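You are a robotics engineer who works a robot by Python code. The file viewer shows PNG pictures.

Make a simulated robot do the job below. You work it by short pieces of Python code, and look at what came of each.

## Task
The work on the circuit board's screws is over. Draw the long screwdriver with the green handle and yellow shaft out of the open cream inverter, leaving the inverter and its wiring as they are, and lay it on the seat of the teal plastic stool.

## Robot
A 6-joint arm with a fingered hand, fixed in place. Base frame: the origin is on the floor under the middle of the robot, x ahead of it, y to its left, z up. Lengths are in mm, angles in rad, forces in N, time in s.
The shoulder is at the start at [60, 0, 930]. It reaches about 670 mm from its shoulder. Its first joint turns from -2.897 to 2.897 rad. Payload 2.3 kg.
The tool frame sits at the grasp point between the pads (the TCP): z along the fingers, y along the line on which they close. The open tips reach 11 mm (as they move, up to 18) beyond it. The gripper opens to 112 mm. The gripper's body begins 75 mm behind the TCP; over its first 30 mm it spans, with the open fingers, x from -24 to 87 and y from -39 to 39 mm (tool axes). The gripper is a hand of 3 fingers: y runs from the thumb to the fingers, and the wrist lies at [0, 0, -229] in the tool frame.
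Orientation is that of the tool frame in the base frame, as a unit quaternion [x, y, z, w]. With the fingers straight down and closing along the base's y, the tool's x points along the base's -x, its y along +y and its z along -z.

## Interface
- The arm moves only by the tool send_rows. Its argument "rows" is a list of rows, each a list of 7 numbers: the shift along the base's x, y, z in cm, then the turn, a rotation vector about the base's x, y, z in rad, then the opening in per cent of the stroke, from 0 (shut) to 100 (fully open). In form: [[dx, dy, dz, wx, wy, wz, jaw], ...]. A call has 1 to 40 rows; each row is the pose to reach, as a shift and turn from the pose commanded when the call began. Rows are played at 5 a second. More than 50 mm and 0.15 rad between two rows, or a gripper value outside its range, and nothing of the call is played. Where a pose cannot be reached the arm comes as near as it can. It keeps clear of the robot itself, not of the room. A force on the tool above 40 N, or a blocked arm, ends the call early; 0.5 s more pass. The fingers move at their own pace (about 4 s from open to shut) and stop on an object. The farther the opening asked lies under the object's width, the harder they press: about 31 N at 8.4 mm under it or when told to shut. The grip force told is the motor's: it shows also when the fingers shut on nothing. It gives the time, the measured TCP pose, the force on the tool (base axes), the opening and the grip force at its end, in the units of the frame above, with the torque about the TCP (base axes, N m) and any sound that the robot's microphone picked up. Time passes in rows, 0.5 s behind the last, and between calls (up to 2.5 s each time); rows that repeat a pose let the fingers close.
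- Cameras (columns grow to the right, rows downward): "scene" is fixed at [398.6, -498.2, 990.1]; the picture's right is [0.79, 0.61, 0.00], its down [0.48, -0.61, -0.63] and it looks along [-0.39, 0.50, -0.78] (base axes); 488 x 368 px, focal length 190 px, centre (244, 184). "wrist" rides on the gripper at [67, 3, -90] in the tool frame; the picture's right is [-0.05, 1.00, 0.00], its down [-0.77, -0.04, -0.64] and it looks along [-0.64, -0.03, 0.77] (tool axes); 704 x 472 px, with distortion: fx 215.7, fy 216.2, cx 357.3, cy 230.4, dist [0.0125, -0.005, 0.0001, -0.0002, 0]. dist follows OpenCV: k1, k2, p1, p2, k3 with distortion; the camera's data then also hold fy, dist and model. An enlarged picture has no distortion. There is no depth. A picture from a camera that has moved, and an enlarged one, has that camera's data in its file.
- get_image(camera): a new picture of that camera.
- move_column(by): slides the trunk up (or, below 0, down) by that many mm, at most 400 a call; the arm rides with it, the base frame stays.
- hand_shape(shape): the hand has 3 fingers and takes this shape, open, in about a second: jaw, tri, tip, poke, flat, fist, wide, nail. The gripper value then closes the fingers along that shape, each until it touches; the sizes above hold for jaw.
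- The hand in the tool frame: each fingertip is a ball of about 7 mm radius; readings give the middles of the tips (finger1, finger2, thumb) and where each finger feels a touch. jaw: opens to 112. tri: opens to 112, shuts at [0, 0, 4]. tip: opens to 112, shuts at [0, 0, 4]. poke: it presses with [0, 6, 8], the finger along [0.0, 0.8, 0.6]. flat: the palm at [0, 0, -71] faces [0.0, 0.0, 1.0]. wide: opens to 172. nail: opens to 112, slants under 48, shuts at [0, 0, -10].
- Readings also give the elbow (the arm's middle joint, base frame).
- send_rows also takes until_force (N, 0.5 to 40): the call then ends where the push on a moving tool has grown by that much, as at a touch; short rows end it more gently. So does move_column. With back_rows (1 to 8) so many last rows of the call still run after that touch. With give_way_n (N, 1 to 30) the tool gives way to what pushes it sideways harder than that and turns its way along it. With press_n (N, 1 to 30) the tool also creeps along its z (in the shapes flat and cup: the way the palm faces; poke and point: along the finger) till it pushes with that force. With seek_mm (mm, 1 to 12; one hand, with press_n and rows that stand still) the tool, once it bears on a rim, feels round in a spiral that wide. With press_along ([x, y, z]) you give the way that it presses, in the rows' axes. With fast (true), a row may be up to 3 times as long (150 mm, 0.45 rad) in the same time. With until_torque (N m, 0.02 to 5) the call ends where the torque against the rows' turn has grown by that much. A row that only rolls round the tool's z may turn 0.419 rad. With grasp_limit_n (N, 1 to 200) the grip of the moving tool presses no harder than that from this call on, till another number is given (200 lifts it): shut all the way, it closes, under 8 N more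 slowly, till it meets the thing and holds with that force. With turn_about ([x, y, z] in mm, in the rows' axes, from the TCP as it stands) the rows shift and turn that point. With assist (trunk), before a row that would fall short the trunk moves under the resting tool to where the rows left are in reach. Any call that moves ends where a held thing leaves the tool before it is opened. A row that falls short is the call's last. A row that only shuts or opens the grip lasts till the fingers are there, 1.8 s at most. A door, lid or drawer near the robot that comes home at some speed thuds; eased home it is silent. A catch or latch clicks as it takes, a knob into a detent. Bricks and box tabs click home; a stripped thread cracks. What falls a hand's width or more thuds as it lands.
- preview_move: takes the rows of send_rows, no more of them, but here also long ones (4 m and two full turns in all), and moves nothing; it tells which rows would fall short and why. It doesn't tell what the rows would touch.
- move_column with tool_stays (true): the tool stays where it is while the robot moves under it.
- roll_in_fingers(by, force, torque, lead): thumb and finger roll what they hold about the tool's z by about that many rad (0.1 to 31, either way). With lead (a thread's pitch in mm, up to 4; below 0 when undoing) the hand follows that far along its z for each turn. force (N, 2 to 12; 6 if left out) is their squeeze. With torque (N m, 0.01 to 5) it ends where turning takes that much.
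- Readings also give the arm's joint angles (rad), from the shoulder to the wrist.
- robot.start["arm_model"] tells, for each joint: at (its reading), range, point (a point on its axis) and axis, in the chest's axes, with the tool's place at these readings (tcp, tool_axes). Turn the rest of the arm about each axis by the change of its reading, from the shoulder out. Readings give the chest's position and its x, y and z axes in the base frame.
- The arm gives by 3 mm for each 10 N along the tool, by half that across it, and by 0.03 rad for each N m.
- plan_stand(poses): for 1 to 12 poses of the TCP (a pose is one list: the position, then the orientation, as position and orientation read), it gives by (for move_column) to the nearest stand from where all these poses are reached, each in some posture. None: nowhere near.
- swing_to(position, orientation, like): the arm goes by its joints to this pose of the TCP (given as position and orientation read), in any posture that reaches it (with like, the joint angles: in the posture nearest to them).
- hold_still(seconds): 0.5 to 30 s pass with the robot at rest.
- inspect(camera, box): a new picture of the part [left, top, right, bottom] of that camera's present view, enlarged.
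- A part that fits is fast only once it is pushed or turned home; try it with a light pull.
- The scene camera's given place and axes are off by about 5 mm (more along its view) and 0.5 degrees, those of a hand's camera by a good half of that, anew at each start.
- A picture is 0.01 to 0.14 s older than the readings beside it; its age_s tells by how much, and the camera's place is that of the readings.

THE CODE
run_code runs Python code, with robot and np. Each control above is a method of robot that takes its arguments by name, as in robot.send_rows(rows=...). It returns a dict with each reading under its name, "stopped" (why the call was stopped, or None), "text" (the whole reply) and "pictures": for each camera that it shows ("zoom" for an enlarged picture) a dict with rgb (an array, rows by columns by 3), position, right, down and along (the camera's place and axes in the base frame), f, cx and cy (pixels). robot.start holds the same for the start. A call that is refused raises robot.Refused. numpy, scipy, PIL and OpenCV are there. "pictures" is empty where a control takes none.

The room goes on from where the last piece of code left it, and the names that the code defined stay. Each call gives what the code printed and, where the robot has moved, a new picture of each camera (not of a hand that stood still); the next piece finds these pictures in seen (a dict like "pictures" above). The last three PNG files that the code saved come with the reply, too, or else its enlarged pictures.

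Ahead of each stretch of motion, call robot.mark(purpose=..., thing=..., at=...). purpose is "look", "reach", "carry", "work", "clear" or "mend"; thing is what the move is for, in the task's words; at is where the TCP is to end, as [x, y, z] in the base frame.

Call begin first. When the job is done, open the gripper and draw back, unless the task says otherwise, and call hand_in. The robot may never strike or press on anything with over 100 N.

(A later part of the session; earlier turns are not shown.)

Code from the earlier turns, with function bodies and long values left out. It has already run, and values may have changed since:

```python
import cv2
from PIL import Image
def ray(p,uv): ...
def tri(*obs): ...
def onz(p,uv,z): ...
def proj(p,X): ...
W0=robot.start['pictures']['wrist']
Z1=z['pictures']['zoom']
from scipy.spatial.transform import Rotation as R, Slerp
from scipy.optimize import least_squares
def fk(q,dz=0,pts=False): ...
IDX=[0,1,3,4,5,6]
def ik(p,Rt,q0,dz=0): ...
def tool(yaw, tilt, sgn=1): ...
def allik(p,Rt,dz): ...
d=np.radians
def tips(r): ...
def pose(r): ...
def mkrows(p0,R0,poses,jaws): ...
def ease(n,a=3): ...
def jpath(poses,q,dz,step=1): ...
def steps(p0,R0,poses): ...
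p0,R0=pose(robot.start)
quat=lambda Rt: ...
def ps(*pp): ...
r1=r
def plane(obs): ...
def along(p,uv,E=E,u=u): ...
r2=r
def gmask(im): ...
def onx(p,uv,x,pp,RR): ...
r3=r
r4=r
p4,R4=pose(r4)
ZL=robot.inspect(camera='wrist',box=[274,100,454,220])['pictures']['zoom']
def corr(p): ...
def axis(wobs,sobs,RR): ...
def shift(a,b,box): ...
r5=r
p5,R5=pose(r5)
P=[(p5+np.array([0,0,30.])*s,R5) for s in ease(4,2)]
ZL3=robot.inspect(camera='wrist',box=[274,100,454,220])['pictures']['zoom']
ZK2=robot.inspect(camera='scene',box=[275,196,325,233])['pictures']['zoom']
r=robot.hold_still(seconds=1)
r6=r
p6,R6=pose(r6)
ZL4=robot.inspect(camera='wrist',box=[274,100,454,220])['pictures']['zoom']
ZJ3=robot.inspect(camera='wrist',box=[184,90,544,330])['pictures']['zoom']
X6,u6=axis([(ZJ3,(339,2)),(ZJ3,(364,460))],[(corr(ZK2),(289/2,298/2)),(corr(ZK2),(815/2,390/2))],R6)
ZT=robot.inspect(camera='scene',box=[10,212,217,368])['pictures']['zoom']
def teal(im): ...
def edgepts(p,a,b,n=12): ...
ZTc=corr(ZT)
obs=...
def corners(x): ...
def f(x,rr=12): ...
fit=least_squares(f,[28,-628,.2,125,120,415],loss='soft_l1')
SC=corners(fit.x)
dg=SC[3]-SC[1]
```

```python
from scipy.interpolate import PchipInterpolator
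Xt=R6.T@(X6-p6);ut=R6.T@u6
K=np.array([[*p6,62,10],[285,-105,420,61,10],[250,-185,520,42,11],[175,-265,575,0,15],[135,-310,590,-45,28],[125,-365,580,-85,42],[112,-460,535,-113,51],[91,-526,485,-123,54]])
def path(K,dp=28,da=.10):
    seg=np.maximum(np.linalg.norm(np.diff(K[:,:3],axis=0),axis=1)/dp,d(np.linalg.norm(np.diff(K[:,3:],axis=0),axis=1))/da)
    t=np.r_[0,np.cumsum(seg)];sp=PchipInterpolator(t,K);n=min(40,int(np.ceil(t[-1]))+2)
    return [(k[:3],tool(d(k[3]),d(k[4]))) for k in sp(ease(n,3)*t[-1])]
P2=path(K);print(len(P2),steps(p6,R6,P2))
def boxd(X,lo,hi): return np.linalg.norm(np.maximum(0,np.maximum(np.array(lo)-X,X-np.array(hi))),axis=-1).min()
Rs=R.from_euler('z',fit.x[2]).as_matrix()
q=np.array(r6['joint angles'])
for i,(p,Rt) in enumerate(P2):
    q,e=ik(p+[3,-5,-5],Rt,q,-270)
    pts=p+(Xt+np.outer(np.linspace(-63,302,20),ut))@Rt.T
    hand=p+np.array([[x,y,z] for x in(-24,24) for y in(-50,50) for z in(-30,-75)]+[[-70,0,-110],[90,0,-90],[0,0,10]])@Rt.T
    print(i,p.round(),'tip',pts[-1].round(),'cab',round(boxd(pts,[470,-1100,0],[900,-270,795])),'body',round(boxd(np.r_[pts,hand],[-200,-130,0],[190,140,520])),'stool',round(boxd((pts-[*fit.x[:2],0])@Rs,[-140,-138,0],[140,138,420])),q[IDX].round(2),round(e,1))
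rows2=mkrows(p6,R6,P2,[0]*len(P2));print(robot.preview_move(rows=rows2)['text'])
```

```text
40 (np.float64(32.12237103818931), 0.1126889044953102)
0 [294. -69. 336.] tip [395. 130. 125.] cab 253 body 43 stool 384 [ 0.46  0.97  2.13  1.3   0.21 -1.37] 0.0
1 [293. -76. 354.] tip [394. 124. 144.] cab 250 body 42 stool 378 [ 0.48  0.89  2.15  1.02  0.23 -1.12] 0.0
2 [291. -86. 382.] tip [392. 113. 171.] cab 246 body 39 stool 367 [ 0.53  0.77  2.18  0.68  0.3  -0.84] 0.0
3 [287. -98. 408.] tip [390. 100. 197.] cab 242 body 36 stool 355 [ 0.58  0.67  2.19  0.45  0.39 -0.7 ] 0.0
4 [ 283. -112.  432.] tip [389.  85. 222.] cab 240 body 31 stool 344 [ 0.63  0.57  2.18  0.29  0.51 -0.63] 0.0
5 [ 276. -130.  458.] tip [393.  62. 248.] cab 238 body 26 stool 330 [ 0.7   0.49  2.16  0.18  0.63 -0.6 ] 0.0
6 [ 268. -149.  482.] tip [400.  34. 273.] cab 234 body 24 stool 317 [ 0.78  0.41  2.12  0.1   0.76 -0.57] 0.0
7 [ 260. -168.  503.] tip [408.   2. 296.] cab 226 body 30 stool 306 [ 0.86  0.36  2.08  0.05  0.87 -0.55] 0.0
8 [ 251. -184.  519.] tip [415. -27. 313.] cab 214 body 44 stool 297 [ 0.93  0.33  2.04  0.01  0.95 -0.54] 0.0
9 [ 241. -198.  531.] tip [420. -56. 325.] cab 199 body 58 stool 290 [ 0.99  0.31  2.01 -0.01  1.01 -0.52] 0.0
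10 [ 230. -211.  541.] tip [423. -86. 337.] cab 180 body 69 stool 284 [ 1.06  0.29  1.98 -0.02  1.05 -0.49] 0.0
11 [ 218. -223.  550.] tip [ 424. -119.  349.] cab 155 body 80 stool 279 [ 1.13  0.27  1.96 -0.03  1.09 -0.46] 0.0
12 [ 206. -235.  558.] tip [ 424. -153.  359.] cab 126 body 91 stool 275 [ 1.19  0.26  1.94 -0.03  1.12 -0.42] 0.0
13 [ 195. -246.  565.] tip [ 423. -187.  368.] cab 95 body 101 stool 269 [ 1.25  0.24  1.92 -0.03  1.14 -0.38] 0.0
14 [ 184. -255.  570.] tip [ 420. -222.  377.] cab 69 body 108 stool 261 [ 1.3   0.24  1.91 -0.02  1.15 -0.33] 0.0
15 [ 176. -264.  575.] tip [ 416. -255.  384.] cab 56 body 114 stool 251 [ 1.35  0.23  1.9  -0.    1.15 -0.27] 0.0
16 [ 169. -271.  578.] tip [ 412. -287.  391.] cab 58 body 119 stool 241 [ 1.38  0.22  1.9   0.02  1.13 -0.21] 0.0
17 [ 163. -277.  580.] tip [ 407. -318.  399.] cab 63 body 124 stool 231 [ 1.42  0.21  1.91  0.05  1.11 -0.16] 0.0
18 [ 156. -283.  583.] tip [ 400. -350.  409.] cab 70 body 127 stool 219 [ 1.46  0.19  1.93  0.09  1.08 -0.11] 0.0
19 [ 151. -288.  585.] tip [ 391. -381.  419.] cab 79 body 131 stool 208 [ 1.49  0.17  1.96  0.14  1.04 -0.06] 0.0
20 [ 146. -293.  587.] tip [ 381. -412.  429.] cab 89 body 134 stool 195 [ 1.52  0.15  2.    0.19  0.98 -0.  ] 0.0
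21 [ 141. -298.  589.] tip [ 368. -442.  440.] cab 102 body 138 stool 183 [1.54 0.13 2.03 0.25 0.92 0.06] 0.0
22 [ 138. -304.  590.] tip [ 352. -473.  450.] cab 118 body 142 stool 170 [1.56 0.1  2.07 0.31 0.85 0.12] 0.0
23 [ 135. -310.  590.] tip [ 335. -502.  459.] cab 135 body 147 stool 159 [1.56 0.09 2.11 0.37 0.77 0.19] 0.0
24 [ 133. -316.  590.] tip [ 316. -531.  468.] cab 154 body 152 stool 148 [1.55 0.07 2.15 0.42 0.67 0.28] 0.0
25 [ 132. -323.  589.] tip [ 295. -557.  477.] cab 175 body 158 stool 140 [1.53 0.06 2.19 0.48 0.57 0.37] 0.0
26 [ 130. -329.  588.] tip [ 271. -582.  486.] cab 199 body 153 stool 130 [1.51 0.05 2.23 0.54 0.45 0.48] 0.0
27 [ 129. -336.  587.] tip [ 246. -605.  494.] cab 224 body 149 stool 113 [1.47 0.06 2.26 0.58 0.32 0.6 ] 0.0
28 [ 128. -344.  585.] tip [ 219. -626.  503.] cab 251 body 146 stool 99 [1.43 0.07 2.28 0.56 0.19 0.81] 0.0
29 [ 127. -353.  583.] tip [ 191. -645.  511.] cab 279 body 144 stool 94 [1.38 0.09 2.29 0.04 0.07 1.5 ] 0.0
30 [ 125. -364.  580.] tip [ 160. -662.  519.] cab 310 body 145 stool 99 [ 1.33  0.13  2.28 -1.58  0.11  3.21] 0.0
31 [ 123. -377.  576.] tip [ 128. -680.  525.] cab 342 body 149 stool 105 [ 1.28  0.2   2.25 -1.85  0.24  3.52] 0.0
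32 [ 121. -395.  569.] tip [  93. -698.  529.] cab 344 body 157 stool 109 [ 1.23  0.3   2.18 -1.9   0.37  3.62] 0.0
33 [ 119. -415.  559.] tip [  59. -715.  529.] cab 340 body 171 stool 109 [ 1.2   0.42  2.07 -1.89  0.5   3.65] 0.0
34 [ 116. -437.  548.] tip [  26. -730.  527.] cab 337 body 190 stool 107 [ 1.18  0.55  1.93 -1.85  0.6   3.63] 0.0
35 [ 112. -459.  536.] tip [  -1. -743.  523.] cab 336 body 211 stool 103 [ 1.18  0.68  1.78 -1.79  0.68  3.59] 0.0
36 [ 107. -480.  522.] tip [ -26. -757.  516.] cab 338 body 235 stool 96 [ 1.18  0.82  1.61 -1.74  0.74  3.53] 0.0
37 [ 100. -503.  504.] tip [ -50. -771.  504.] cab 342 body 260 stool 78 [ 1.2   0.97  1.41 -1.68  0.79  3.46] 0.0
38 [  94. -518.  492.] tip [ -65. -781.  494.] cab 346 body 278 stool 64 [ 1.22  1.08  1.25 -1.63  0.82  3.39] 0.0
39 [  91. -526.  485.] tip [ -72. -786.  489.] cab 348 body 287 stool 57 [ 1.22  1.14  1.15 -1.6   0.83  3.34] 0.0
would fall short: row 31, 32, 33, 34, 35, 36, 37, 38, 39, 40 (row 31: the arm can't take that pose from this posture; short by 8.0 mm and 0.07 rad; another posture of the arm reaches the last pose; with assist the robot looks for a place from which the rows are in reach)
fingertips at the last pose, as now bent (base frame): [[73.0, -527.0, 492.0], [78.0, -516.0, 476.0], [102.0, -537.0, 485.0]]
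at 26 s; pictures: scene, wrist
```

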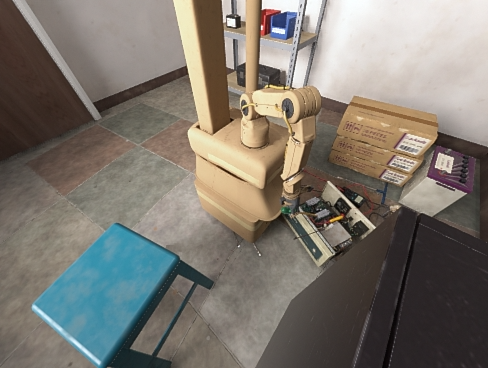

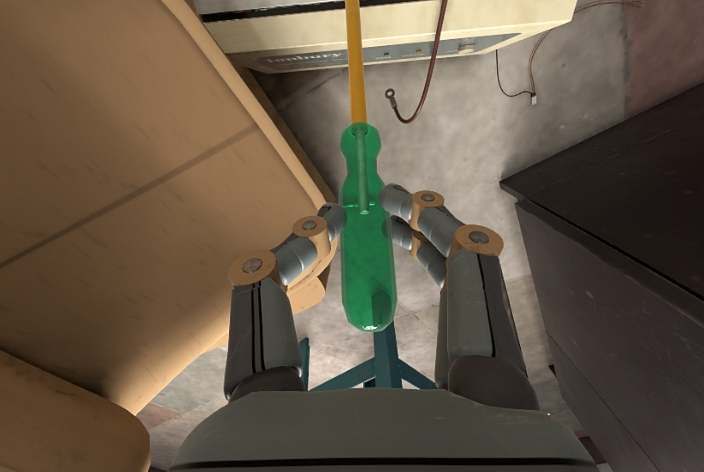

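```python
off=np.array([10,-11,-6.])
for p,y,t in [((86,-533,438),-123,54),((86,-533,438),-123,50),((86,-533,438),-123,46),((86,-533,485),-123,48),((80,-543,438),-123,52),((80,-543,485),-123,48),((80,-543,530),-123,42),((70,-540,438),-115,52),((70,-540,485),-115,50),((55,-548,438),-105,52),((55,-548,485),-105,52)]:
    a=ik(np.array(p)+off,tool(d(y),d(t)),[1.3,1.3,0,.8,-1.2,.8,2.8],-270)
    b=ik(np.array(p)+off,tool(d(y),d(t)),[1.3,1.3,0,.8,2.2,-.8,.3],-270)
    print(p,y,t,a[0][IDX].round(2),round(a[1],1),b[0][IDX].round(2),round(b[1],1))
```

```text
(86, -533, 438) -123 54 [ 1.23  1.37  0.9  -1.58  0.83  3.3 ] 0.0 [ 1.23  1.37  0.9   2.   -0.83  0.6 ] 0.0
(86, -533, 438) -123 50 [ 1.25  1.36  0.85 -1.41  0.81  3.14] 0.0 [ 1.25  1.36  0.85  2.15 -0.81  0.42] 0.0
(86, -533, 438) -123 46 [ 1.27  1.37  0.77 -1.23  0.82  2.94] 0.0 [ 1.27  1.37  0.77  2.34 -0.82  0.23] 0.0
(86, -533, 485) -123 48 [ 1.26  1.21  0.9  -1.27  0.85  2.95] 0.0 [ 1.26  1.21  0.9   2.32 -0.85  0.25] 0.0
(80, -543, 438) -123 52 [ 1.26  1.42  0.75 -1.43  0.83  3.11] 0.0 [ 1.26  1.42  0.75  2.15 -0.83  0.4 ] 0.0
(80, -543, 485) -123 48 [ 1.28  1.27  0.78 -1.21  0.87  2.84] 0.0 [ 1.28  1.26  0.78  2.38 -0.87  0.16] 0.0
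(80, -543, 530) -123 42 [ 1.31  1.26  0.5  -0.96  1.12  2.37] 0.0 [ 1.31  1.26  0.5   2.79 -1.12 -0.16] 0.0
(70, -540, 438) -115 52 [ 1.32  1.27  1.08 -1.71  0.6   3.43] 0.0 [ 1.33  1.27  1.08  1.74 -0.6   0.6 ] 0.0
(70, -540, 485) -115 50 [ 1.33  1.12  1.12 -1.46  0.6   3.16] 0.0 [ 1.33  1.12  1.13  1.99 -0.6   0.33] 0.0
(55, -548, 438) -105 52 [ 1.43  1.22  1.19 -2.09  0.39  3.74] 0.0 [ 1.44  1.22  1.19  1.25 -0.39  0.8 ] 0.0
(55, -548, 485) -105 52 [ 1.43  1.07  1.27 -1.86  0.37  3.51] 0.0 [ 1.44  1.07  1.27  1.46 -0.37  0.56] 0.0
at 26 s; pictures: none, as the robot has not moved
```

```python
def clear(p,Rt):
    pts=p+(Xt+np.outer(np.linspace(-63,302,20),ut))@Rt.T
    hand=p+np.array([[x,y,z] for x in(-24,24) for y in(-50,50) for z in(-30,-75)]+[[-70,0,-110],[90,0,-90],[0,0,10]])@Rt.T
    return f"{p.round()} tip {pts[-1].round()} cab {boxd(pts,[470,-1100,0],[900,-270,795]):.0f} body {boxd(np.r_[pts,hand],[-200,-130,0],[190,140,520]):.0f} stool {boxd((np.r_[pts,hand]-[*fit.x[:2],0])@Rs,[-140,-138,0],[140,138,420]):.0f} roll {np.degrees(np.arcsin(Rt[2,1])):.0f}"
K=np.array([[*p6,62,10],[292,-100,420,61,10],[258,-182,520,42,11],[172,-272,570,0,15],[128,-318,585,-45,28],[120,-345,585,-70,37]])
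P2=path(K,30,.11);print(len(P2),steps(p6,R6,P2))
q=np.array(r6['joint angles'])
for i,(p,Rt) in enumerate(P2):
    q,e=ik(p+[7,-9,-5],Rt,q,-270)
    if i%2==0 or i==len(P2)-1: print(i,clear(p,Rt),q[IDX].round(2))
rows2=mkrows(p6,R6,P2,[0]*len(P2));print(robot.preview_move(rows=rows2)['text'])
PP=np.array([88,-530,490.]);RP=tool(d(-123),d(53))
qe,e=ik(PP+off,RP,[1.3,1.3,0,.8,2.2,-.8,.3],-270);print(qe,e)
for s in np.linspace(0,1,11):
    p,Rt=fk(q+(qe-q)*s,-270);print(round(s,1),clear(p-off,Rt))
```

```text
29 (np.float64(32.082812068183394), 0.11356200995810672)
0 [295. -69. 336.] tip [395. 131. 125.] cab 253 body 43 stool 344 roll 0 [ 0.46  0.98  2.1   1.17  0.21 -1.25]
2 [294. -84. 383.] tip [395. 115. 173.] cab 245 body 42 stool 335 roll 0 [ 0.52  0.78  2.15  0.6   0.32 -0.77]
4 [ 291. -108.  434.] tip [397.  89. 224.] cab 235 body 39 stool 326 roll 0 [ 0.6   0.59  2.13  0.26  0.54 -0.58]
6 [ 277. -145.  484.] tip [409.  37. 275.] cab 230 body 31 stool 313 roll 0 [ 0.75  0.44  2.07  0.09  0.78 -0.53]
8 [ 258. -181.  520.] tip [423. -25. 313.] cab 210 body 44 stool 297 roll 0 [ 0.9   0.36  1.99  0.01  0.96 -0.5 ]
10 [ 235. -212.  540.] tip [429. -88. 336.] cab 176 body 70 stool 267 roll 0 [ 1.04  0.32  1.94 -0.02  1.06 -0.46]
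12 [ 207. -240.  555.] tip [ 426. -160.  356.] cab 119 body 92 stool 243 roll 0 [ 1.19  0.3   1.89 -0.03  1.12 -0.41]
14 [ 181. -263.  566.] tip [ 418. -233.  373.] cab 64 body 111 stool 229 roll 0 [ 1.31  0.28  1.86 -0.02  1.15 -0.32]
16 [ 164. -280.  573.] tip [ 408. -301.  388.] cab 62 body 123 stool 225 roll 0 [ 1.4   0.27  1.85  0.02  1.13 -0.21]
18 [ 150. -293.  579.] tip [ 393. -366.  406.] cab 77 body 132 stool 205 roll 0 [ 1.48  0.24  1.89  0.1   1.07 -0.1 ]
20 [ 138. -303.  583.] tip [ 371. -430.  427.] cab 99 body 139 stool 180 roll 0 [1.54 0.2  1.95 0.21 0.97 0.  ]
22 [ 130. -314.  585.] tip [ 340. -492.  448.] cab 130 body 148 stool 155 roll 0 [1.57 0.16 2.04 0.34 0.82 0.13]
24 [ 125. -326.  585.] tip [ 300. -549.  467.] cab 170 body 158 stool 135 roll -0 [1.56 0.12 2.12 0.47 0.63 0.28]
26 [ 121. -339.  585.] tip [ 252. -599.  488.] cab 218 body 153 stool 114 roll 0 [1.52 0.1  2.2  0.6  0.4  0.47]
28 [ 120. -345.  585.] tip [ 226. -620.  499.] cab 244 body 149 stool 100 roll 0 [1.48 0.09 2.24 0.64 0.27 0.6 ]
every row is in reach
fingertips at the last pose, as now bent (base frame): [[110.0, -360.0, 589.0], [102.0, -346.0, 577.0], [135.0, -341.0, 584.0]]
[ 1.227  1.175  0.     1.026  2.099 -0.848  0.49 ] 1.9635250399551694e-13
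0.0 [ 117. -343.  586.] tip [ 223. -618.  500.] cab 247 body 149 stool 100 roll 0
0.1 [ 120. -386.  594.] tip [ 206. -675.  535.] cab 264 body 174 stool 119 roll 0
0.2 [ 120. -425.  600.] tip [ 183. -723.  564.] cab 287 body 199 stool 144 roll 0
0.3 [ 118. -459.  601.] tip [ 154. -763.  585.] cab 316 body 223 stool 166 roll -0
0.4 [ 114. -488.  599.] tip [ 122. -794.  598.] cab 348 body 244 stool 172 roll -1
0.5 [ 109. -510.  591.] tip [  87. -816.  602.] cab 357 body 262 stool 163 roll -1
0.6 [ 103. -527.  579.] tip [  51. -829.  596.] cab 357 body 276 stool 149 roll -1
0.7 [  98. -537.  563.] tip [  16. -832.  582.] cab 357 body 285 stool 133 roll -2
0.8 [  93. -541.  542.] tip [ -18. -826.  558.] cab 356 body 291 stool 112 roll -2
0.9 [  90. -538.  518.] tip [ -48. -812.  527.] cab 354 body 293 stool 89 roll -1
1.0 [  88. -530.  490.] tip [ -75. -790.  488.] cab 351 body 291 stool 63 roll 0
at 26 s; pictures: scene, wrist
```

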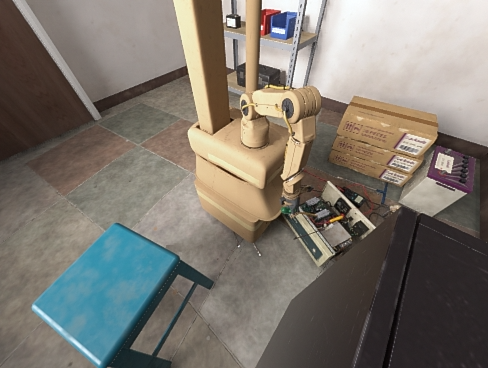

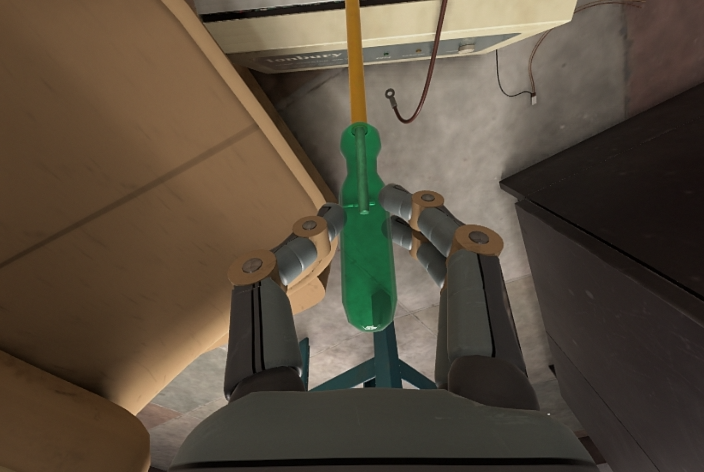

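```python
K=np.array([[*p6,62,10],[297,-100,420,61,10],[262,-185,510,42,11],[172,-275,555,0,15],[128,-322,567,-45,27],[120,-350,567,-70,35]])
P2=path(K,28,.10);rows2=mkrows(p6,R6,P2,[0]*len(P2));pv=robot.preview_move(rows=rows2)['text'];print(len(P2),pv)
if pv.startswith('every'):
    robot.mark(purpose='carry',thing='long screwdriver with the green handle and yellow shaft',at=[86,-533,438])
    r=robot.send_rows(rows=rows2);print(r['text'])
    ZL5=robot.inspect(camera='wrist',box=[274,100,454,220])['pictures']['zoom']
    Image.fromarray(np.hstack([ZL4['rgb'][:,150:550],ZL5['rgb'][:,150:550]])).save('h.png')
```

```text
31 every row is in reach
fingertips at the last pose, as now bent (base frame): [[110.0, -365.0, 571.0], [102.0, -350.0, 559.0], [135.0, -346.0, 566.0]]
t: 32.7
position: [119.2, -349.8, 567.9]
orientation: [0.781, -0.544, 0.258, 0.166]
ft_force: [-0.1, 0.3, -1.9]
wrist_torque: [0.11, 0.05, 0.01]
grip_width: 19.7
grasp_force: 30.6
shape: jaw
fingertips: [[10.0, 13.9, 4.5], [-10.4, 16.1, 2.9], [0.1, -15.9, 2.7]]
touch: [[8.7, 9.9, 6.1], [-8.6, 12.8, 2.7], [-2.0, -11.7, 4.4]]
joint angles: [1.491, 0.183, 0.0, 2.194, 0.686, 0.284, 0.532]
elbow: [66.1, -69.4, 878.0]
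joints allow a turn about the tool's z of: [2.443, -3.491]
trunk travel left (down, up): [-15.0, 575.0]
chest position: [-8.6, 9.7, 662.8]
chest axes: [[0.9999, 0.0003, 0.0137], [-0.0001, 0.9999, -0.0145], [-0.0137, 0.0144, 0.9998]]
at 33 s; pictures: scene, wrist, h.png
```

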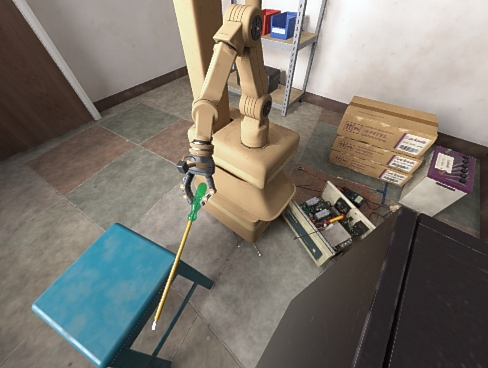

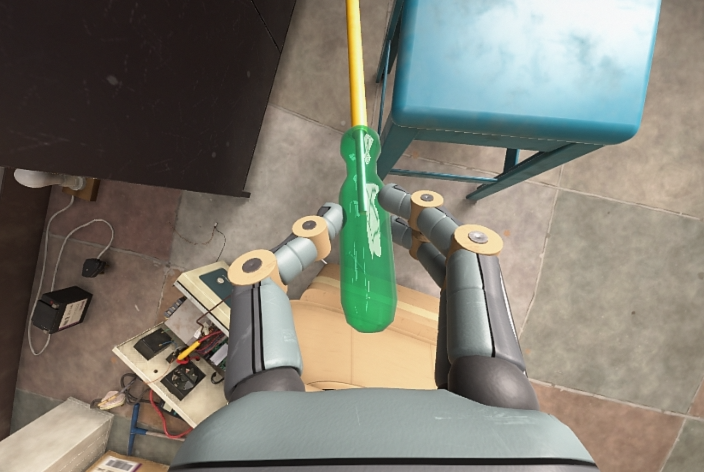

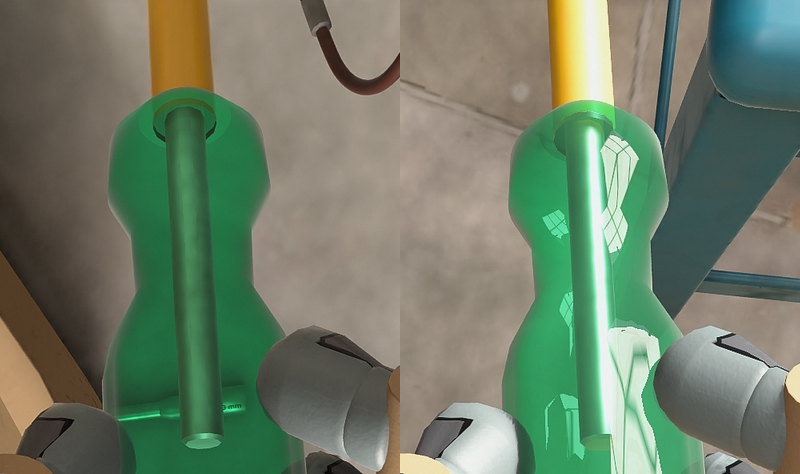

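```python
r7=r;p7,R7=pose(r7);W7=seen['wrist']
ZM=robot.inspect(camera='scene',box=[165,170,235,223])['pictures']['zoom']
ZN=robot.inspect(camera='scene',box=[122,295,192,348])['pictures']['zoom']
for a in (38,35,32):
    uu=np.array([np.sin(d(a)),-.016,np.cos(d(a))]);print(a,proj(corr(ZN),p7+R7@(Xt+301*uu)),p7+R7@(Xt+301*uu))
print(proj(corr(ZM),tips(r7)),proj(corr(ZM),p7+R7@Xt))
print(proj(W7,SC))
im=W7['rgb'].copy()
for i in range(4):
    pts=proj(W7,[SC[i]+(SC[(i+1)%4]-SC[i])*t+3.3*R7[:,1] for t in np.linspace(0,1,20)])
    for uv in pts: cv2.circle(im,tuple(int(a) for a in uv),1,(255,0,0),-1)
Image.fromarray(im[:240,340:]).resize((1092,720),Image.LANCZOS).save('f.png');Image.fromarray(ZM['rgb']).save('g.png');Image.fromarray(ZN['rgb']).save('h.png')
```

```text
38 [[173.2 264.9]] [ 228.581 -620.63   476.694]
35 [[202.3 247.8]] [ 227.182 -616.013  461.692]
32 [[230.5 229. ]] [ 225.502 -610.669  446.963]
[[176.6 216.7]
 [198.9 195.5]
 [259.8 222.5]] [[223.4 222.6]]
[[ 629.3  129.8]
 [ 401.   108.9]
 [ 429.8 -128. ]
 [ 659.4  -99. ]]
at 33 s; pictures: f.png, g.png, h.png
```

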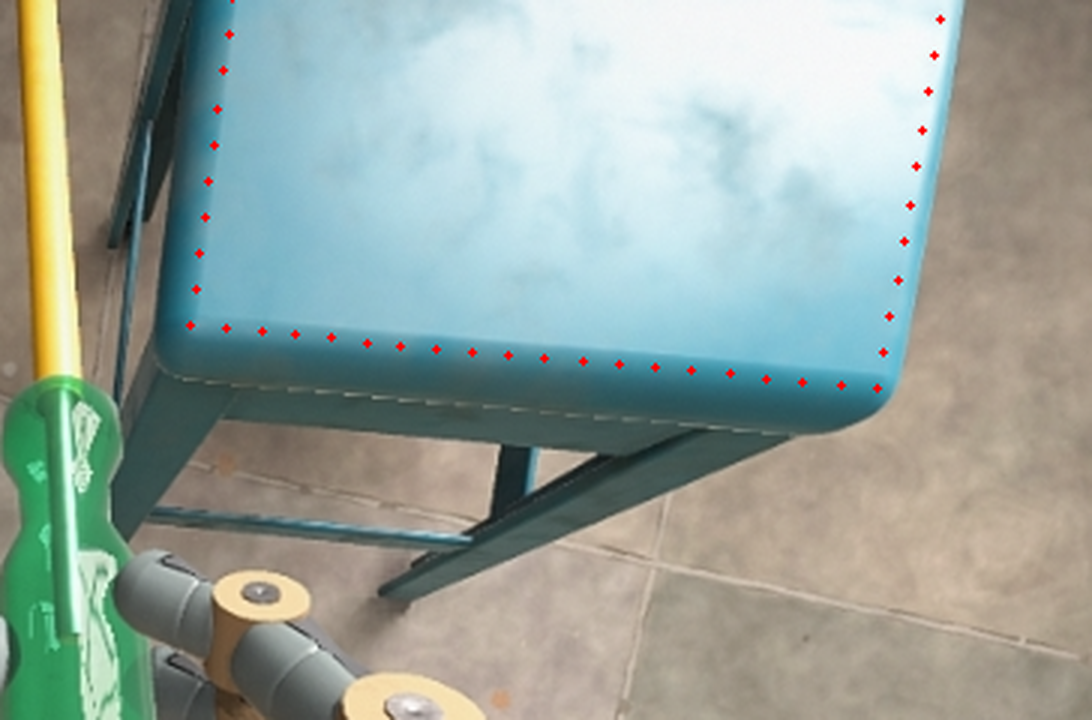

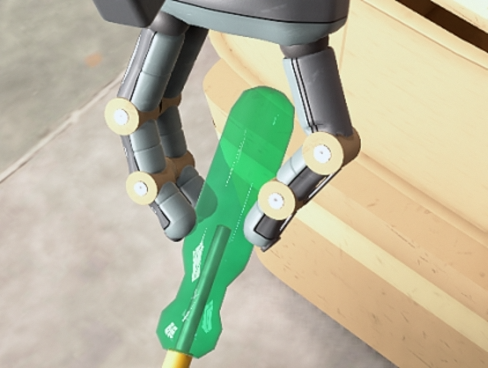

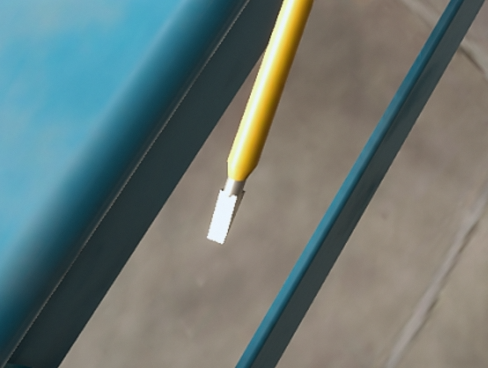

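```python
ut=np.array([np.sin(d(33.5)),-.016,np.cos(d(33.5))])
PP=np.array([86,-534,483.]);RP=tool(d(-124.3),d(54))
qe,e=ik(PP+off,RP,[1.3,1.3,0,.8,2.2,-.8,.3],-270);q=np.array(r7['joint angles'])
for s in np.linspace(0,1,6):
    p,Rt=fk(q+(qe-q)*s,-270);print(round(s,1),clear(p-off,Rt))
r=robot.swing_to(position=PP.tolist(),orientation=quat(RP),like=qe.round(3).tolist());print(r['text'])
ZO=robot.inspect(camera='scene',box=[10,190,246,368])['pictures']['zoom']
```

```text
0.0 [ 116. -349.  567.] tip [ 222. -612.  448.] cab 248 body 145 stool 66 roll -1
0.2 [ 117. -434.  580.] tip [ 179. -727.  511.] cab 291 body 199 stool 91 roll 0
0.4 [ 110. -496.  580.] tip [ 116. -802.  550.] cab 354 body 247 stool 133 roll 0
0.6 [ 100. -534.  563.] tip [  43. -836.  555.] cab 360 body 281 stool 136 roll -0
0.8 [  91. -546.  530.] tip [ -26. -831.  526.] cab 358 body 297 stool 105 roll -1
1.0 [  86. -534.  483.] tip [ -83. -790.  464.] cab 352 body 296 stool 44 roll 0
Traceback (most recent call last):
  File "code31", line 6, in <module>
    r=robot.swing_to(position=PP.tolist(),orientation=quat(RP),like=qe.round(3).tolist());print(r['text'])
Refused: it found no way there; nothing moved
at 33 s; pictures: scene, wrist
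```

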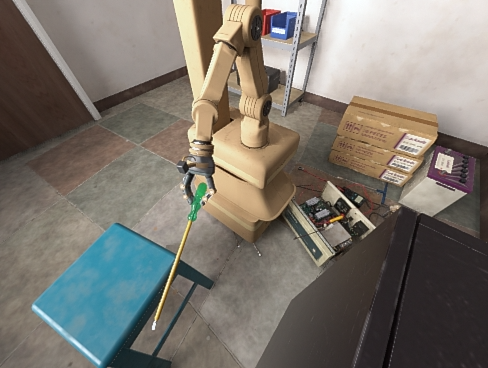

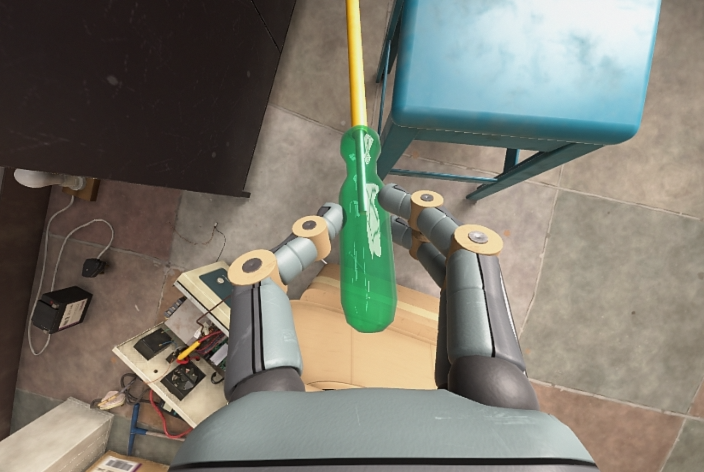

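```python
print(qe,e)
for rr,dz in ((robot.start,0),(r1,0),(r2,-270),(r3,-270),(r5,-270),(r6,-270),(r7,-270)):
    pp,RR=pose(rr);pf,Rf=fk(np.array(rr['joint angles']),dz);print((pf-pp).round(1),R.from_matrix(Rf@RR.T).as_rotvec().round(3))
q7=np.array(r7['joint angles'])
def jrows(qa,qb,pa,Ra,pb,Rb,n):
    fa=fk(qa,-270);fb=fk(qb,-270);out=[]
    va=R.from_matrix(Ra@fa[1].T).as_rotvec();vb=R.from_matrix(Rb@fb[1].T).as_rotvec()
    for s in ease(n,3):
        p,Rt=fk(qa+(qb-qa)*s,-270);out.append((p+(pa-fa[0])*(1-s)+(pb-fb[0])*s,R.from_rotvec(va*(1-s)+vb*s).as_matrix()@Rt))
    return out
P3=jrows(q7,qe,p7,R7,PP,RP,16);print(steps(p7,R7,P3))
full=P3+[(PP-[0,0,h],RP) for h in (15,30,48)]
print(robot.preview_move(rows=mkrows(p7,R7,full,[0]*len(full)))['text'])
```

```text
[ 1.225  1.236  0.     0.947  2.111 -0.884  0.502] 1.7564089439168883e-13
[ 10.2 -10.9  -5.7] [ 0.014  0.013 -0.   ]
[  6.5 -10.6  -5.2] [ 0.015  0.012 -0.001]
[ 3.5 -6.5 -5.2] [0.013 0.013 0.   ]
[ 2.  -3.7 -4.8] [ 0.016  0.013 -0.   ]
[ 2.5 -5.4 -6.6] [ 0.014  0.014 -0.002]
[ 2.7 -6.1 -5.1] [ 0.016  0.014 -0.   ]
[  7.1 -10.1  -6.7] [ 0.014  0.015 -0.001]
(np.float64(30.287883067192592), 0.08564393498803385)
every row is in reach
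fingertips at the last pose, as now bent (base frame): [[69.0, -534.0, 441.0], [74.0, -523.0, 425.0], [98.0, -546.0, 434.0]]
at 33 s; pictures: scene, wrist
```

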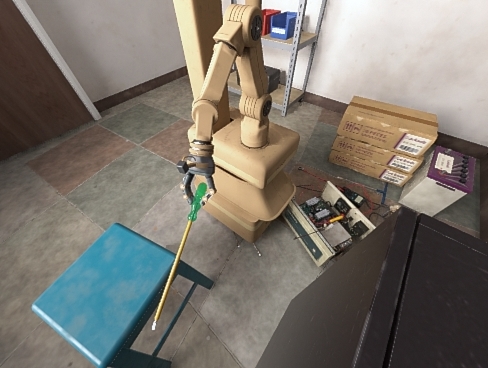

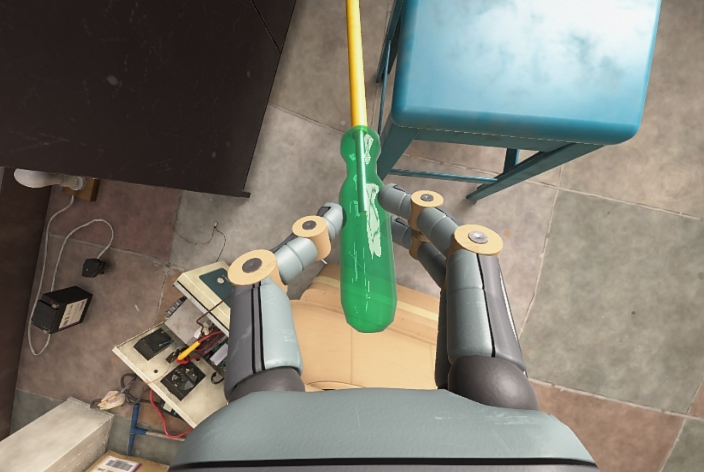

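```python
rows3=mkrows(p7,R7,P3,[0]*len(P3))
r=robot.send_rows(rows=rows3);print(r['text'])
ZO=robot.inspect(camera='scene',box=[10,190,246,368])['pictures']['zoom']
Image.fromarray(ZO['rgb']).resize((976,736),Image.LANCZOS).save('f.png')
```

```text
t: 36.3
position: [85.8, -533.7, 483.6]
orientation: [-0.418, 0.789, -0.21, -0.398]
ft_force: [-0.1, 0.2, -1.0]
wrist_torque: [0.08, -0.07, 0.0]
grip_width: 19.7
grasp_force: 31.2
shape: jaw
fingertips: [[10.0, 13.9, 4.5], [-9.9, 15.7, 3.5], [0.1, -15.9, 2.7]]
touch: [[7.7, 9.3, 5.5], [-8.6, 13.0, 3.3], [-1.1, -11.6, 3.1]]
joint angles: [1.232, 1.223, 0.0, 0.972, 2.115, -0.878, 0.483]
elbow: [134.4, -210.0, 709.4]
joints allow a turn about the tool's z of: [2.443, -3.491]
trunk travel left (down, up): [-15.0, 575.0]
chest position: [-8.4, 9.2, 662.8]
chest axes: [[0.9999, 0.0003, 0.0134], [-0.0001, 0.9999, -0.0137], [-0.0135, 0.0137, 0.9998]]
at 36 s; pictures: scene, wrist, f.png
```

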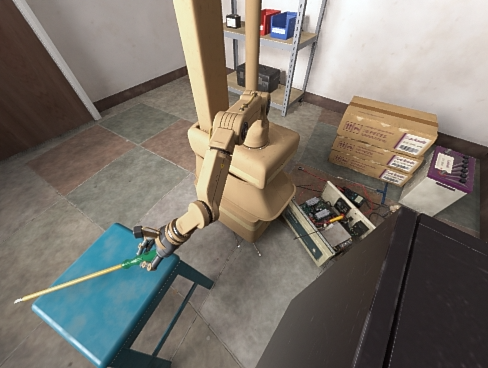

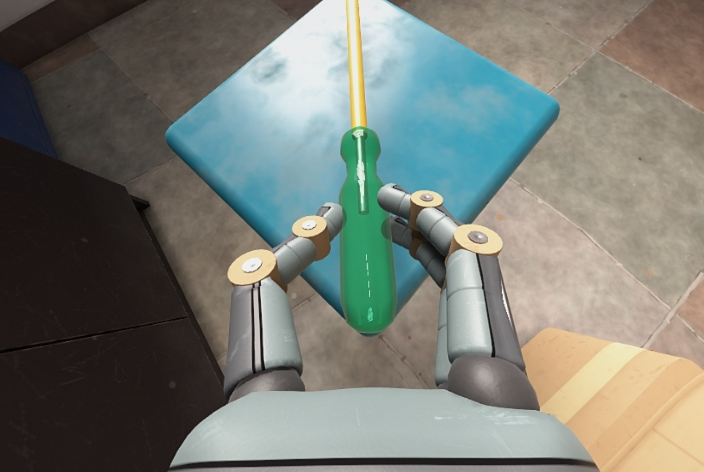

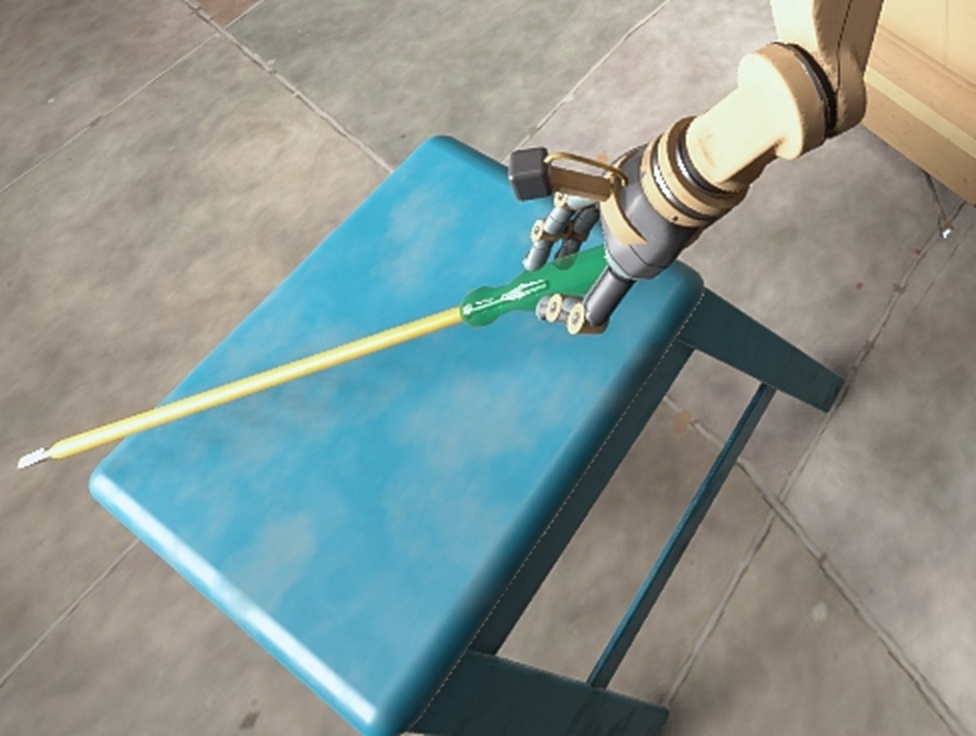

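```python
r8=r;p8,R8=pose(r8);W8=seen['wrist']
X8,u8=axis([(W8,(352,1)),(W8,(369,325))],[(corr(ZO),(549/2,283/2)),(corr(ZO),(55/2,452/2))],R8)
print(X8,u8,np.degrees(np.arcsin(u8[2])),np.degrees(np.arctan2(u8[1],u8[0])),R8.T@(X8-p8),along(corr(ZO),(18/2,464/2),X8,u8),along(corr(ZO),(52/2,453/2),X8,u8),X8-63*u8)
print('pred',p8+R8@Xt,p8+R8@(Xt+301*ut),proj(corr(ZO),[p8+R8@Xt,p8+R8@(Xt+301*ut)])*2)
def wc(W,RR):
    q=dict(W);q['position']=W['position']-3.3*RR[:,1];return q
W8c=wc(W8,R8);W7c=wc(W7,R7)
obs=obs[:3]+[(wc(W0,R0),)+o[1:] for o in obs[3:6]]+[(W8c,2,3,[np.array(a) for a in [(167,130),(246,64),(324,0)]]*4),(W8c,3,0,[np.array(a) for a in [(389,0),(473,50),(557,100)]]*4)]
fit=least_squares(f,fit.x,loss='soft_l1');print(fit.x,np.abs(fit.fun).max());SC=corners(fit.x);print(SC)
im=W8['rgb'].copy()
for i in range(4):
    for uv in proj(W8c,[SC[i]+(SC[(i+1)%4]-SC[i])*t for t in np.linspace(0,1,20)]): cv2.circle(im,tuple(int(a) for a in uv),1,(255,0,0),-1)
Image.fromarray(im[:360,130:610]).resize((960,720),Image.LANCZOS).save('f.png')
```

```text
[  84.376 -535.663  476.445] [-0.548 -0.834 -0.068] -3.8993006218932256 -123.30984199416778 [-4.309  0.064  6.205] (np.float64(301.9), array([ -81. , -787.4,  455.9])) (np.float64(284.2), array([ -71.4, -772.6,  457.1])) [ 118.893 -483.135  480.729]
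pred [  82.899 -537.834  477.959] [ -82.139 -789.107  462.174] [[543.6 283.6]
 [  3.4 464.4]]
[  20.088 -631.41     0.21   124.843  123.744  424.576] 9.137714498683165
[[-127.8   -536.397  424.576]
 [ 116.405 -484.368  424.576]
 [ 167.975 -726.423  424.576]
 [ -76.229 -778.452  424.576]]
at 36 s; pictures: f.png
```

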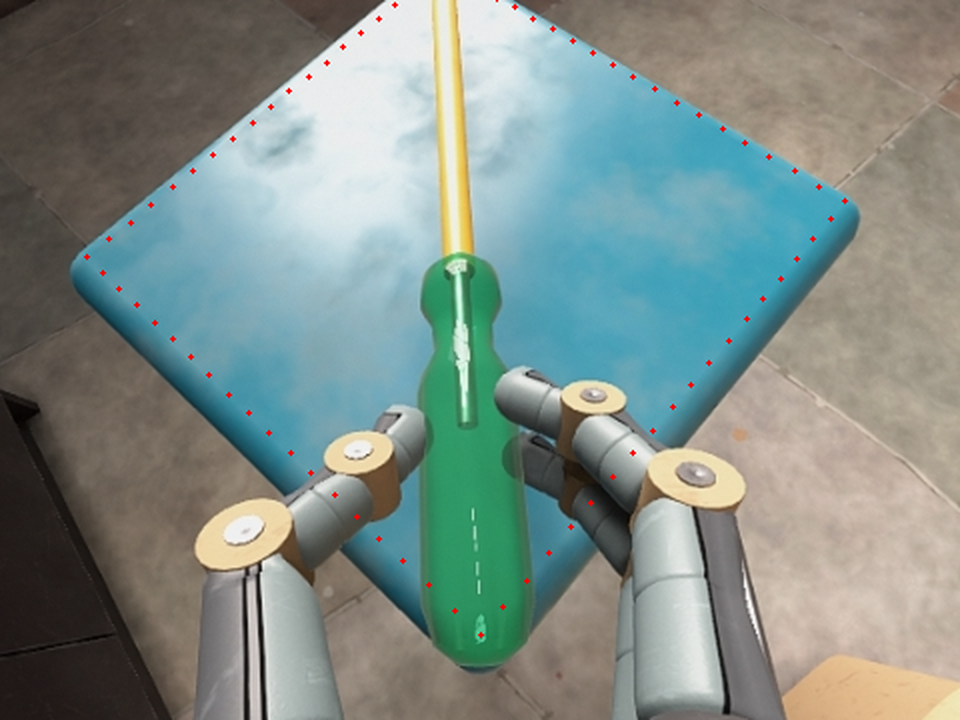

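```python
hs=[5,10,15,20,25,29,32]+list(np.arange(33.5,53,1.0))
rows=[[0,0,-h/10,0,0,0,0] for h in hs]
robot.mark(purpose='carry',thing='long screwdriver with the green handle and yellow shaft',at=[86,-534,443])
r=robot.send_rows(rows=rows,until_force=3);print(r['text'])
ZO=robot.inspect(camera='scene',box=[10,190,246,368])['pictures']['zoom']
Image.fromarray(ZO['rgb']).resize((976,736),Image.LANCZOS).save('f.png')
```

```text
t: 41.2
position: [85.8, -533.4, 438.7]
orientation: [-0.419, 0.789, -0.211, -0.397]
ft_force: [0.9, -0.5, 1.1]
wrist_torque: [-0.01, -0.01, 0.0]
grip_width: 19.5
grasp_force: 31.0
shape: jaw
fingertips: [[10.0, 13.9, 4.5], [-9.9, 15.7, 3.5], [0.1, -15.9, 2.7]]
touch: [[7.9, 10.7, 6.6], [-8.8, 11.1, 3.1], [-1.1, -12.5, 4.0]]
joint angles: [1.234, 1.374, 0.0, 0.881, 2.046, -0.857, 0.562]
elbow: [137.5, -216.7, 676.7]
joints allow a turn about the tool's z of: [2.269, -3.665]
trunk travel left (down, up): [-16.0, 574.0]
chest position: [-8.3, 9.4, 662.8]
chest axes: [[0.9999, 0.0003, 0.0134], [-0.0001, 0.9999, -0.0139], [-0.0134, 0.0139, 0.9998]]
stopped in row 22: the force on the tool changed by as much as was asked; the commanded pose now lies on the row's line, as far along as the tool got
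at 41 s; pictures: scene, wrist, f.png
```

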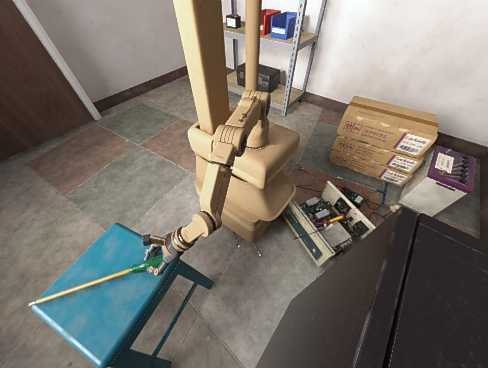

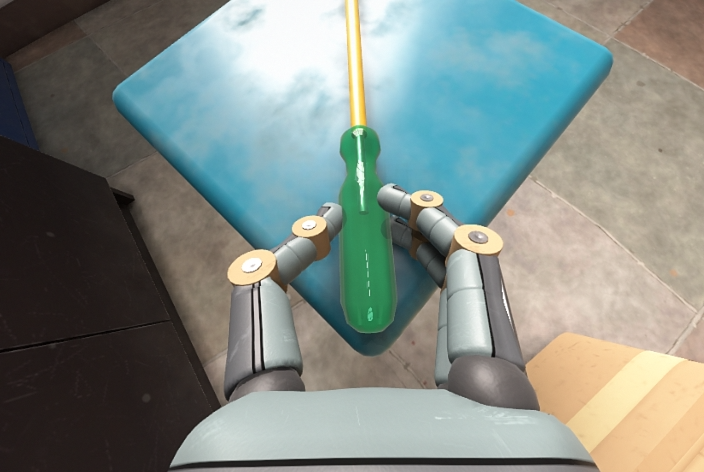

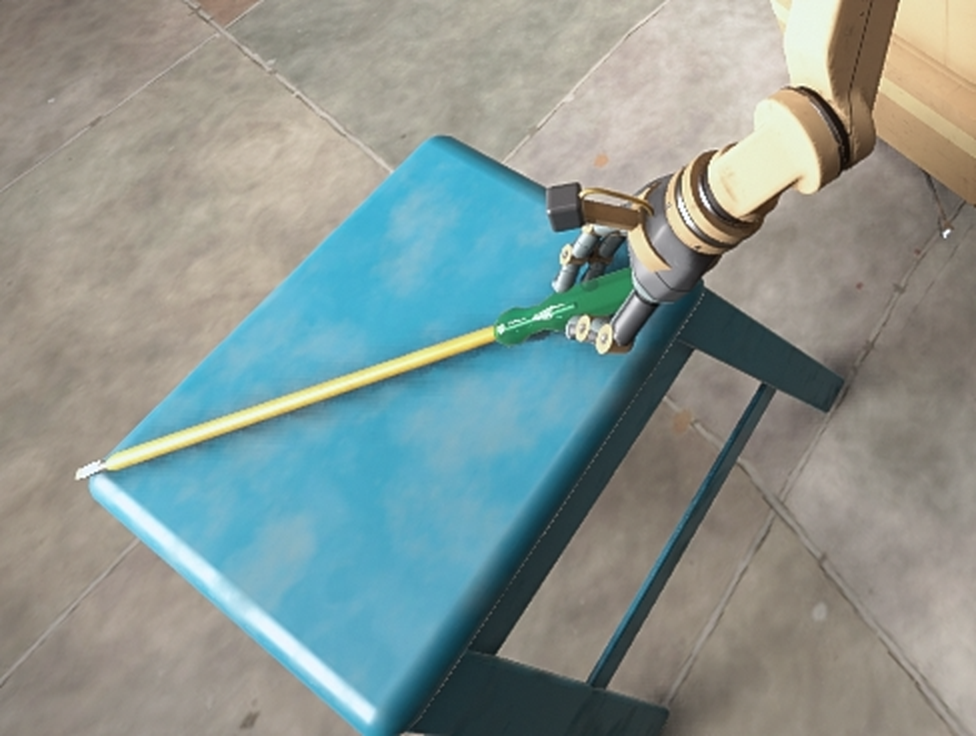

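```python
r9=r;p9,R9=pose(r9)
END=p9-R9[:,2]*70+np.array([0,0,70.])
robot.mark(purpose='clear',thing='long screwdriver with the green handle and yellow shaft',at=END.round(1).tolist())
r=robot.send_rows(rows=[[0,0,0,0,0,0,j] for j in (18,23,28,38,55)]);print(r['text'])
ZO2=robot.inspect(camera='scene',box=[10,190,246,368])['pictures']['zoom']
Image.fromarray(ZO2['rgb']).resize((976,736),Image.LANCZOS).save('f.png')
```

```text
t: 43.6
position: [87.0, -534.7, 439.0]
orientation: [-0.418, 0.788, -0.212, -0.398]
ft_force: [1.0, 0.5, 0.3]
mean force: [0.15, 0.12, 0.28]
wrist_torque: [0.01, 0.03, -0.04]
grip_width: 60.3
grasp_force: 0.0
shape: jaw
fingertips: [[9.7, 37.3, 4.2], [-9.7, 36.3, 3.9], [0.8, -37.5, 3.1]]
joint angles: [1.234, 1.379, 0.0, 0.873, 2.049, -0.859, 0.557]
elbow: [139.5, -217.2, 673.1]
joints allow a turn about the tool's z of: [2.269, -3.665]
trunk travel left (down, up): [-16.0, 574.0]
chest position: [-8.3, 9.3, 662.8]
chest axes: [[0.9999, 0.0003, 0.0134], [-0.0001, 0.9999, -0.0138], [-0.0134, 0.0138, 0.9998]]
at 44 s; pictures: scene, wrist, f.png
```

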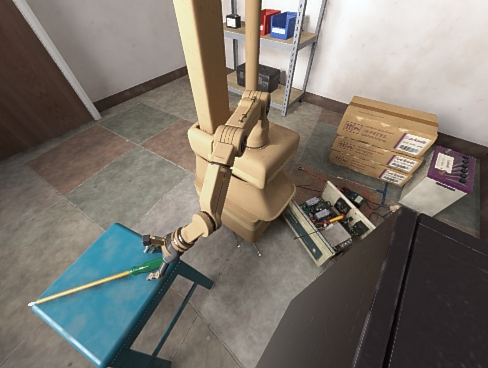

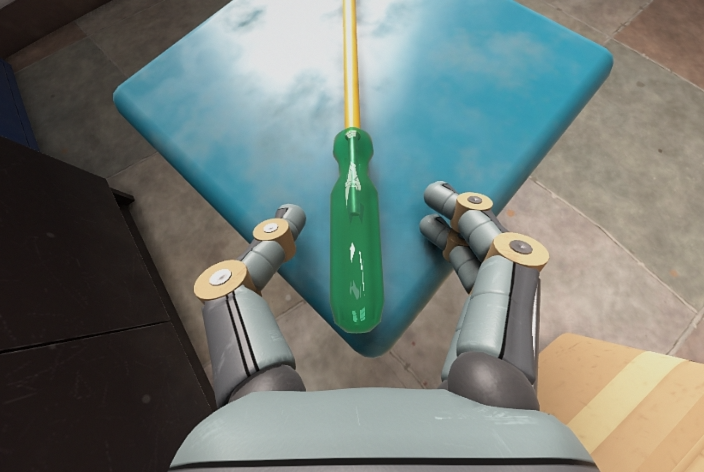

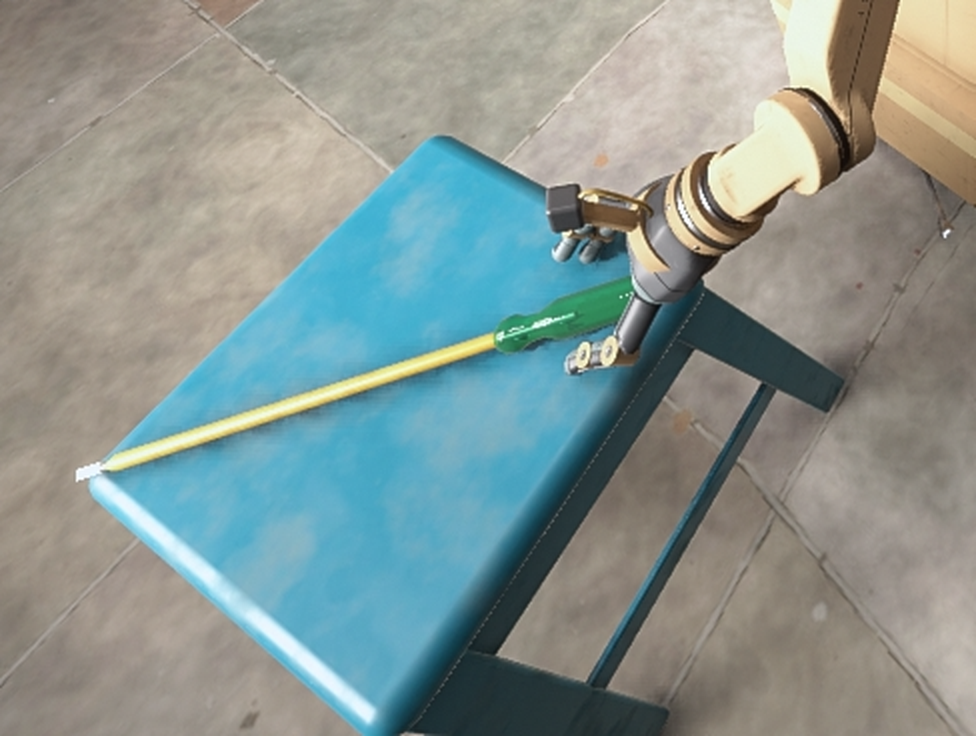

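```python
def hx():
    im=robot.get_image(camera='wrist')['pictures']['wrist']['rgb'];mk=gmask(im);xs=[np.where(mk[v])[0] for v in range(230,300)];return np.mean([(x.min()+x.max())/2 for x in xs]).round(2)
print(hx())
for i in range(2):
    r=robot.hold_still(seconds=1);print(r['t'],hx())
r10=r;p10,R10=pose(r10)
END=p10-R10[:,2]*60+np.array([0,0,100.])
P4=[(p10+np.r_[(END-p10)[:2]*s**1.5,(END-p10)[2]*s],R10) for s in ease(8,3)]
rows4=mkrows(p10,R10,P4,np.linspace(60,100,8));print(robot.preview_move(rows=rows4)['text'])
```

```text
355.51
44.6 355.5
45.6 355.56
every row is in reach
fingertips at the last pose, as now bent (base frame): [[77.0, -481.0, 580.0], [84.0, -471.0, 564.0], [143.0, -518.0, 572.0]]
at 46 s; pictures: scene, wrist
```

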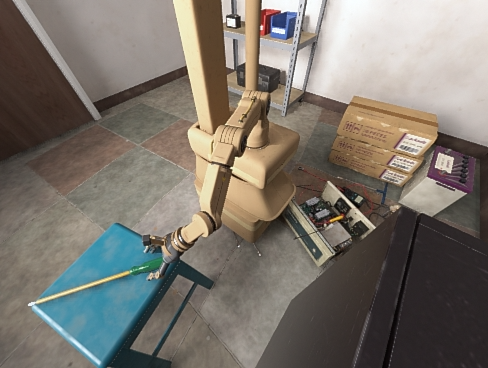

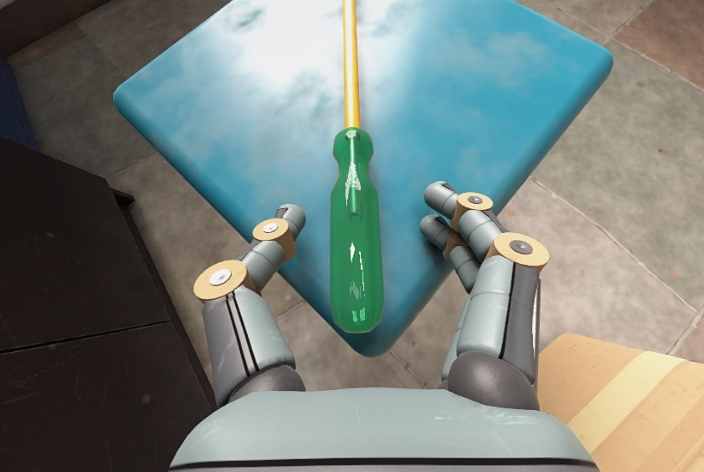

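```python
robot.mark(purpose='clear',thing='long screwdriver with the green handle and yellow shaft',at=END.round(1).tolist())
r=robot.send_rows(rows=rows4);print(r['text'])
Zend=robot.inspect(camera='scene',box=[270,170,390,270])['pictures']['zoom']
Image.fromarray(np.hstack([Z1['rgb'],Zend['rgb']])).save('g.png')
ZT2=robot.inspect(camera='scene',box=[10,212,217,368])['pictures']['zoom']
Image.fromarray(np.hstack([ZT['rgb'],ZT2['rgb']])).save('f.png')
```

```text
t: 47.8
position: [113.2, -494.5, 572.9]
orientation: [-0.417, 0.79, -0.208, -0.399]
ft_force: [-0.3, -0.8, 0.5]
wrist_torque: [0.0, -0.02, -0.02]
grip_width: 112.0
grasp_force: 0.0
shape: jaw
fingertips: [[10.4, 63.0, 4.5], [-9.2, 62.6, 3.2], [0.4, -62.6, 4.1]]
joint angles: [1.129, 0.869, 0.0, 1.255, 2.25, -1.012, 0.469]
elbow: [142.0, -175.7, 782.7]
joints allow a turn about the tool's z of: [2.443, -3.491]
trunk travel left (down, up): [-16.0, 574.0]
chest position: [-8.3, 9.4, 662.8]
chest axes: [[0.9999, 0.0003, 0.0134], [-0.0002, 0.9999, -0.014], [-0.0134, 0.014, 0.9998]]
at 48 s; pictures: scene, wrist, g.png, f.png
```

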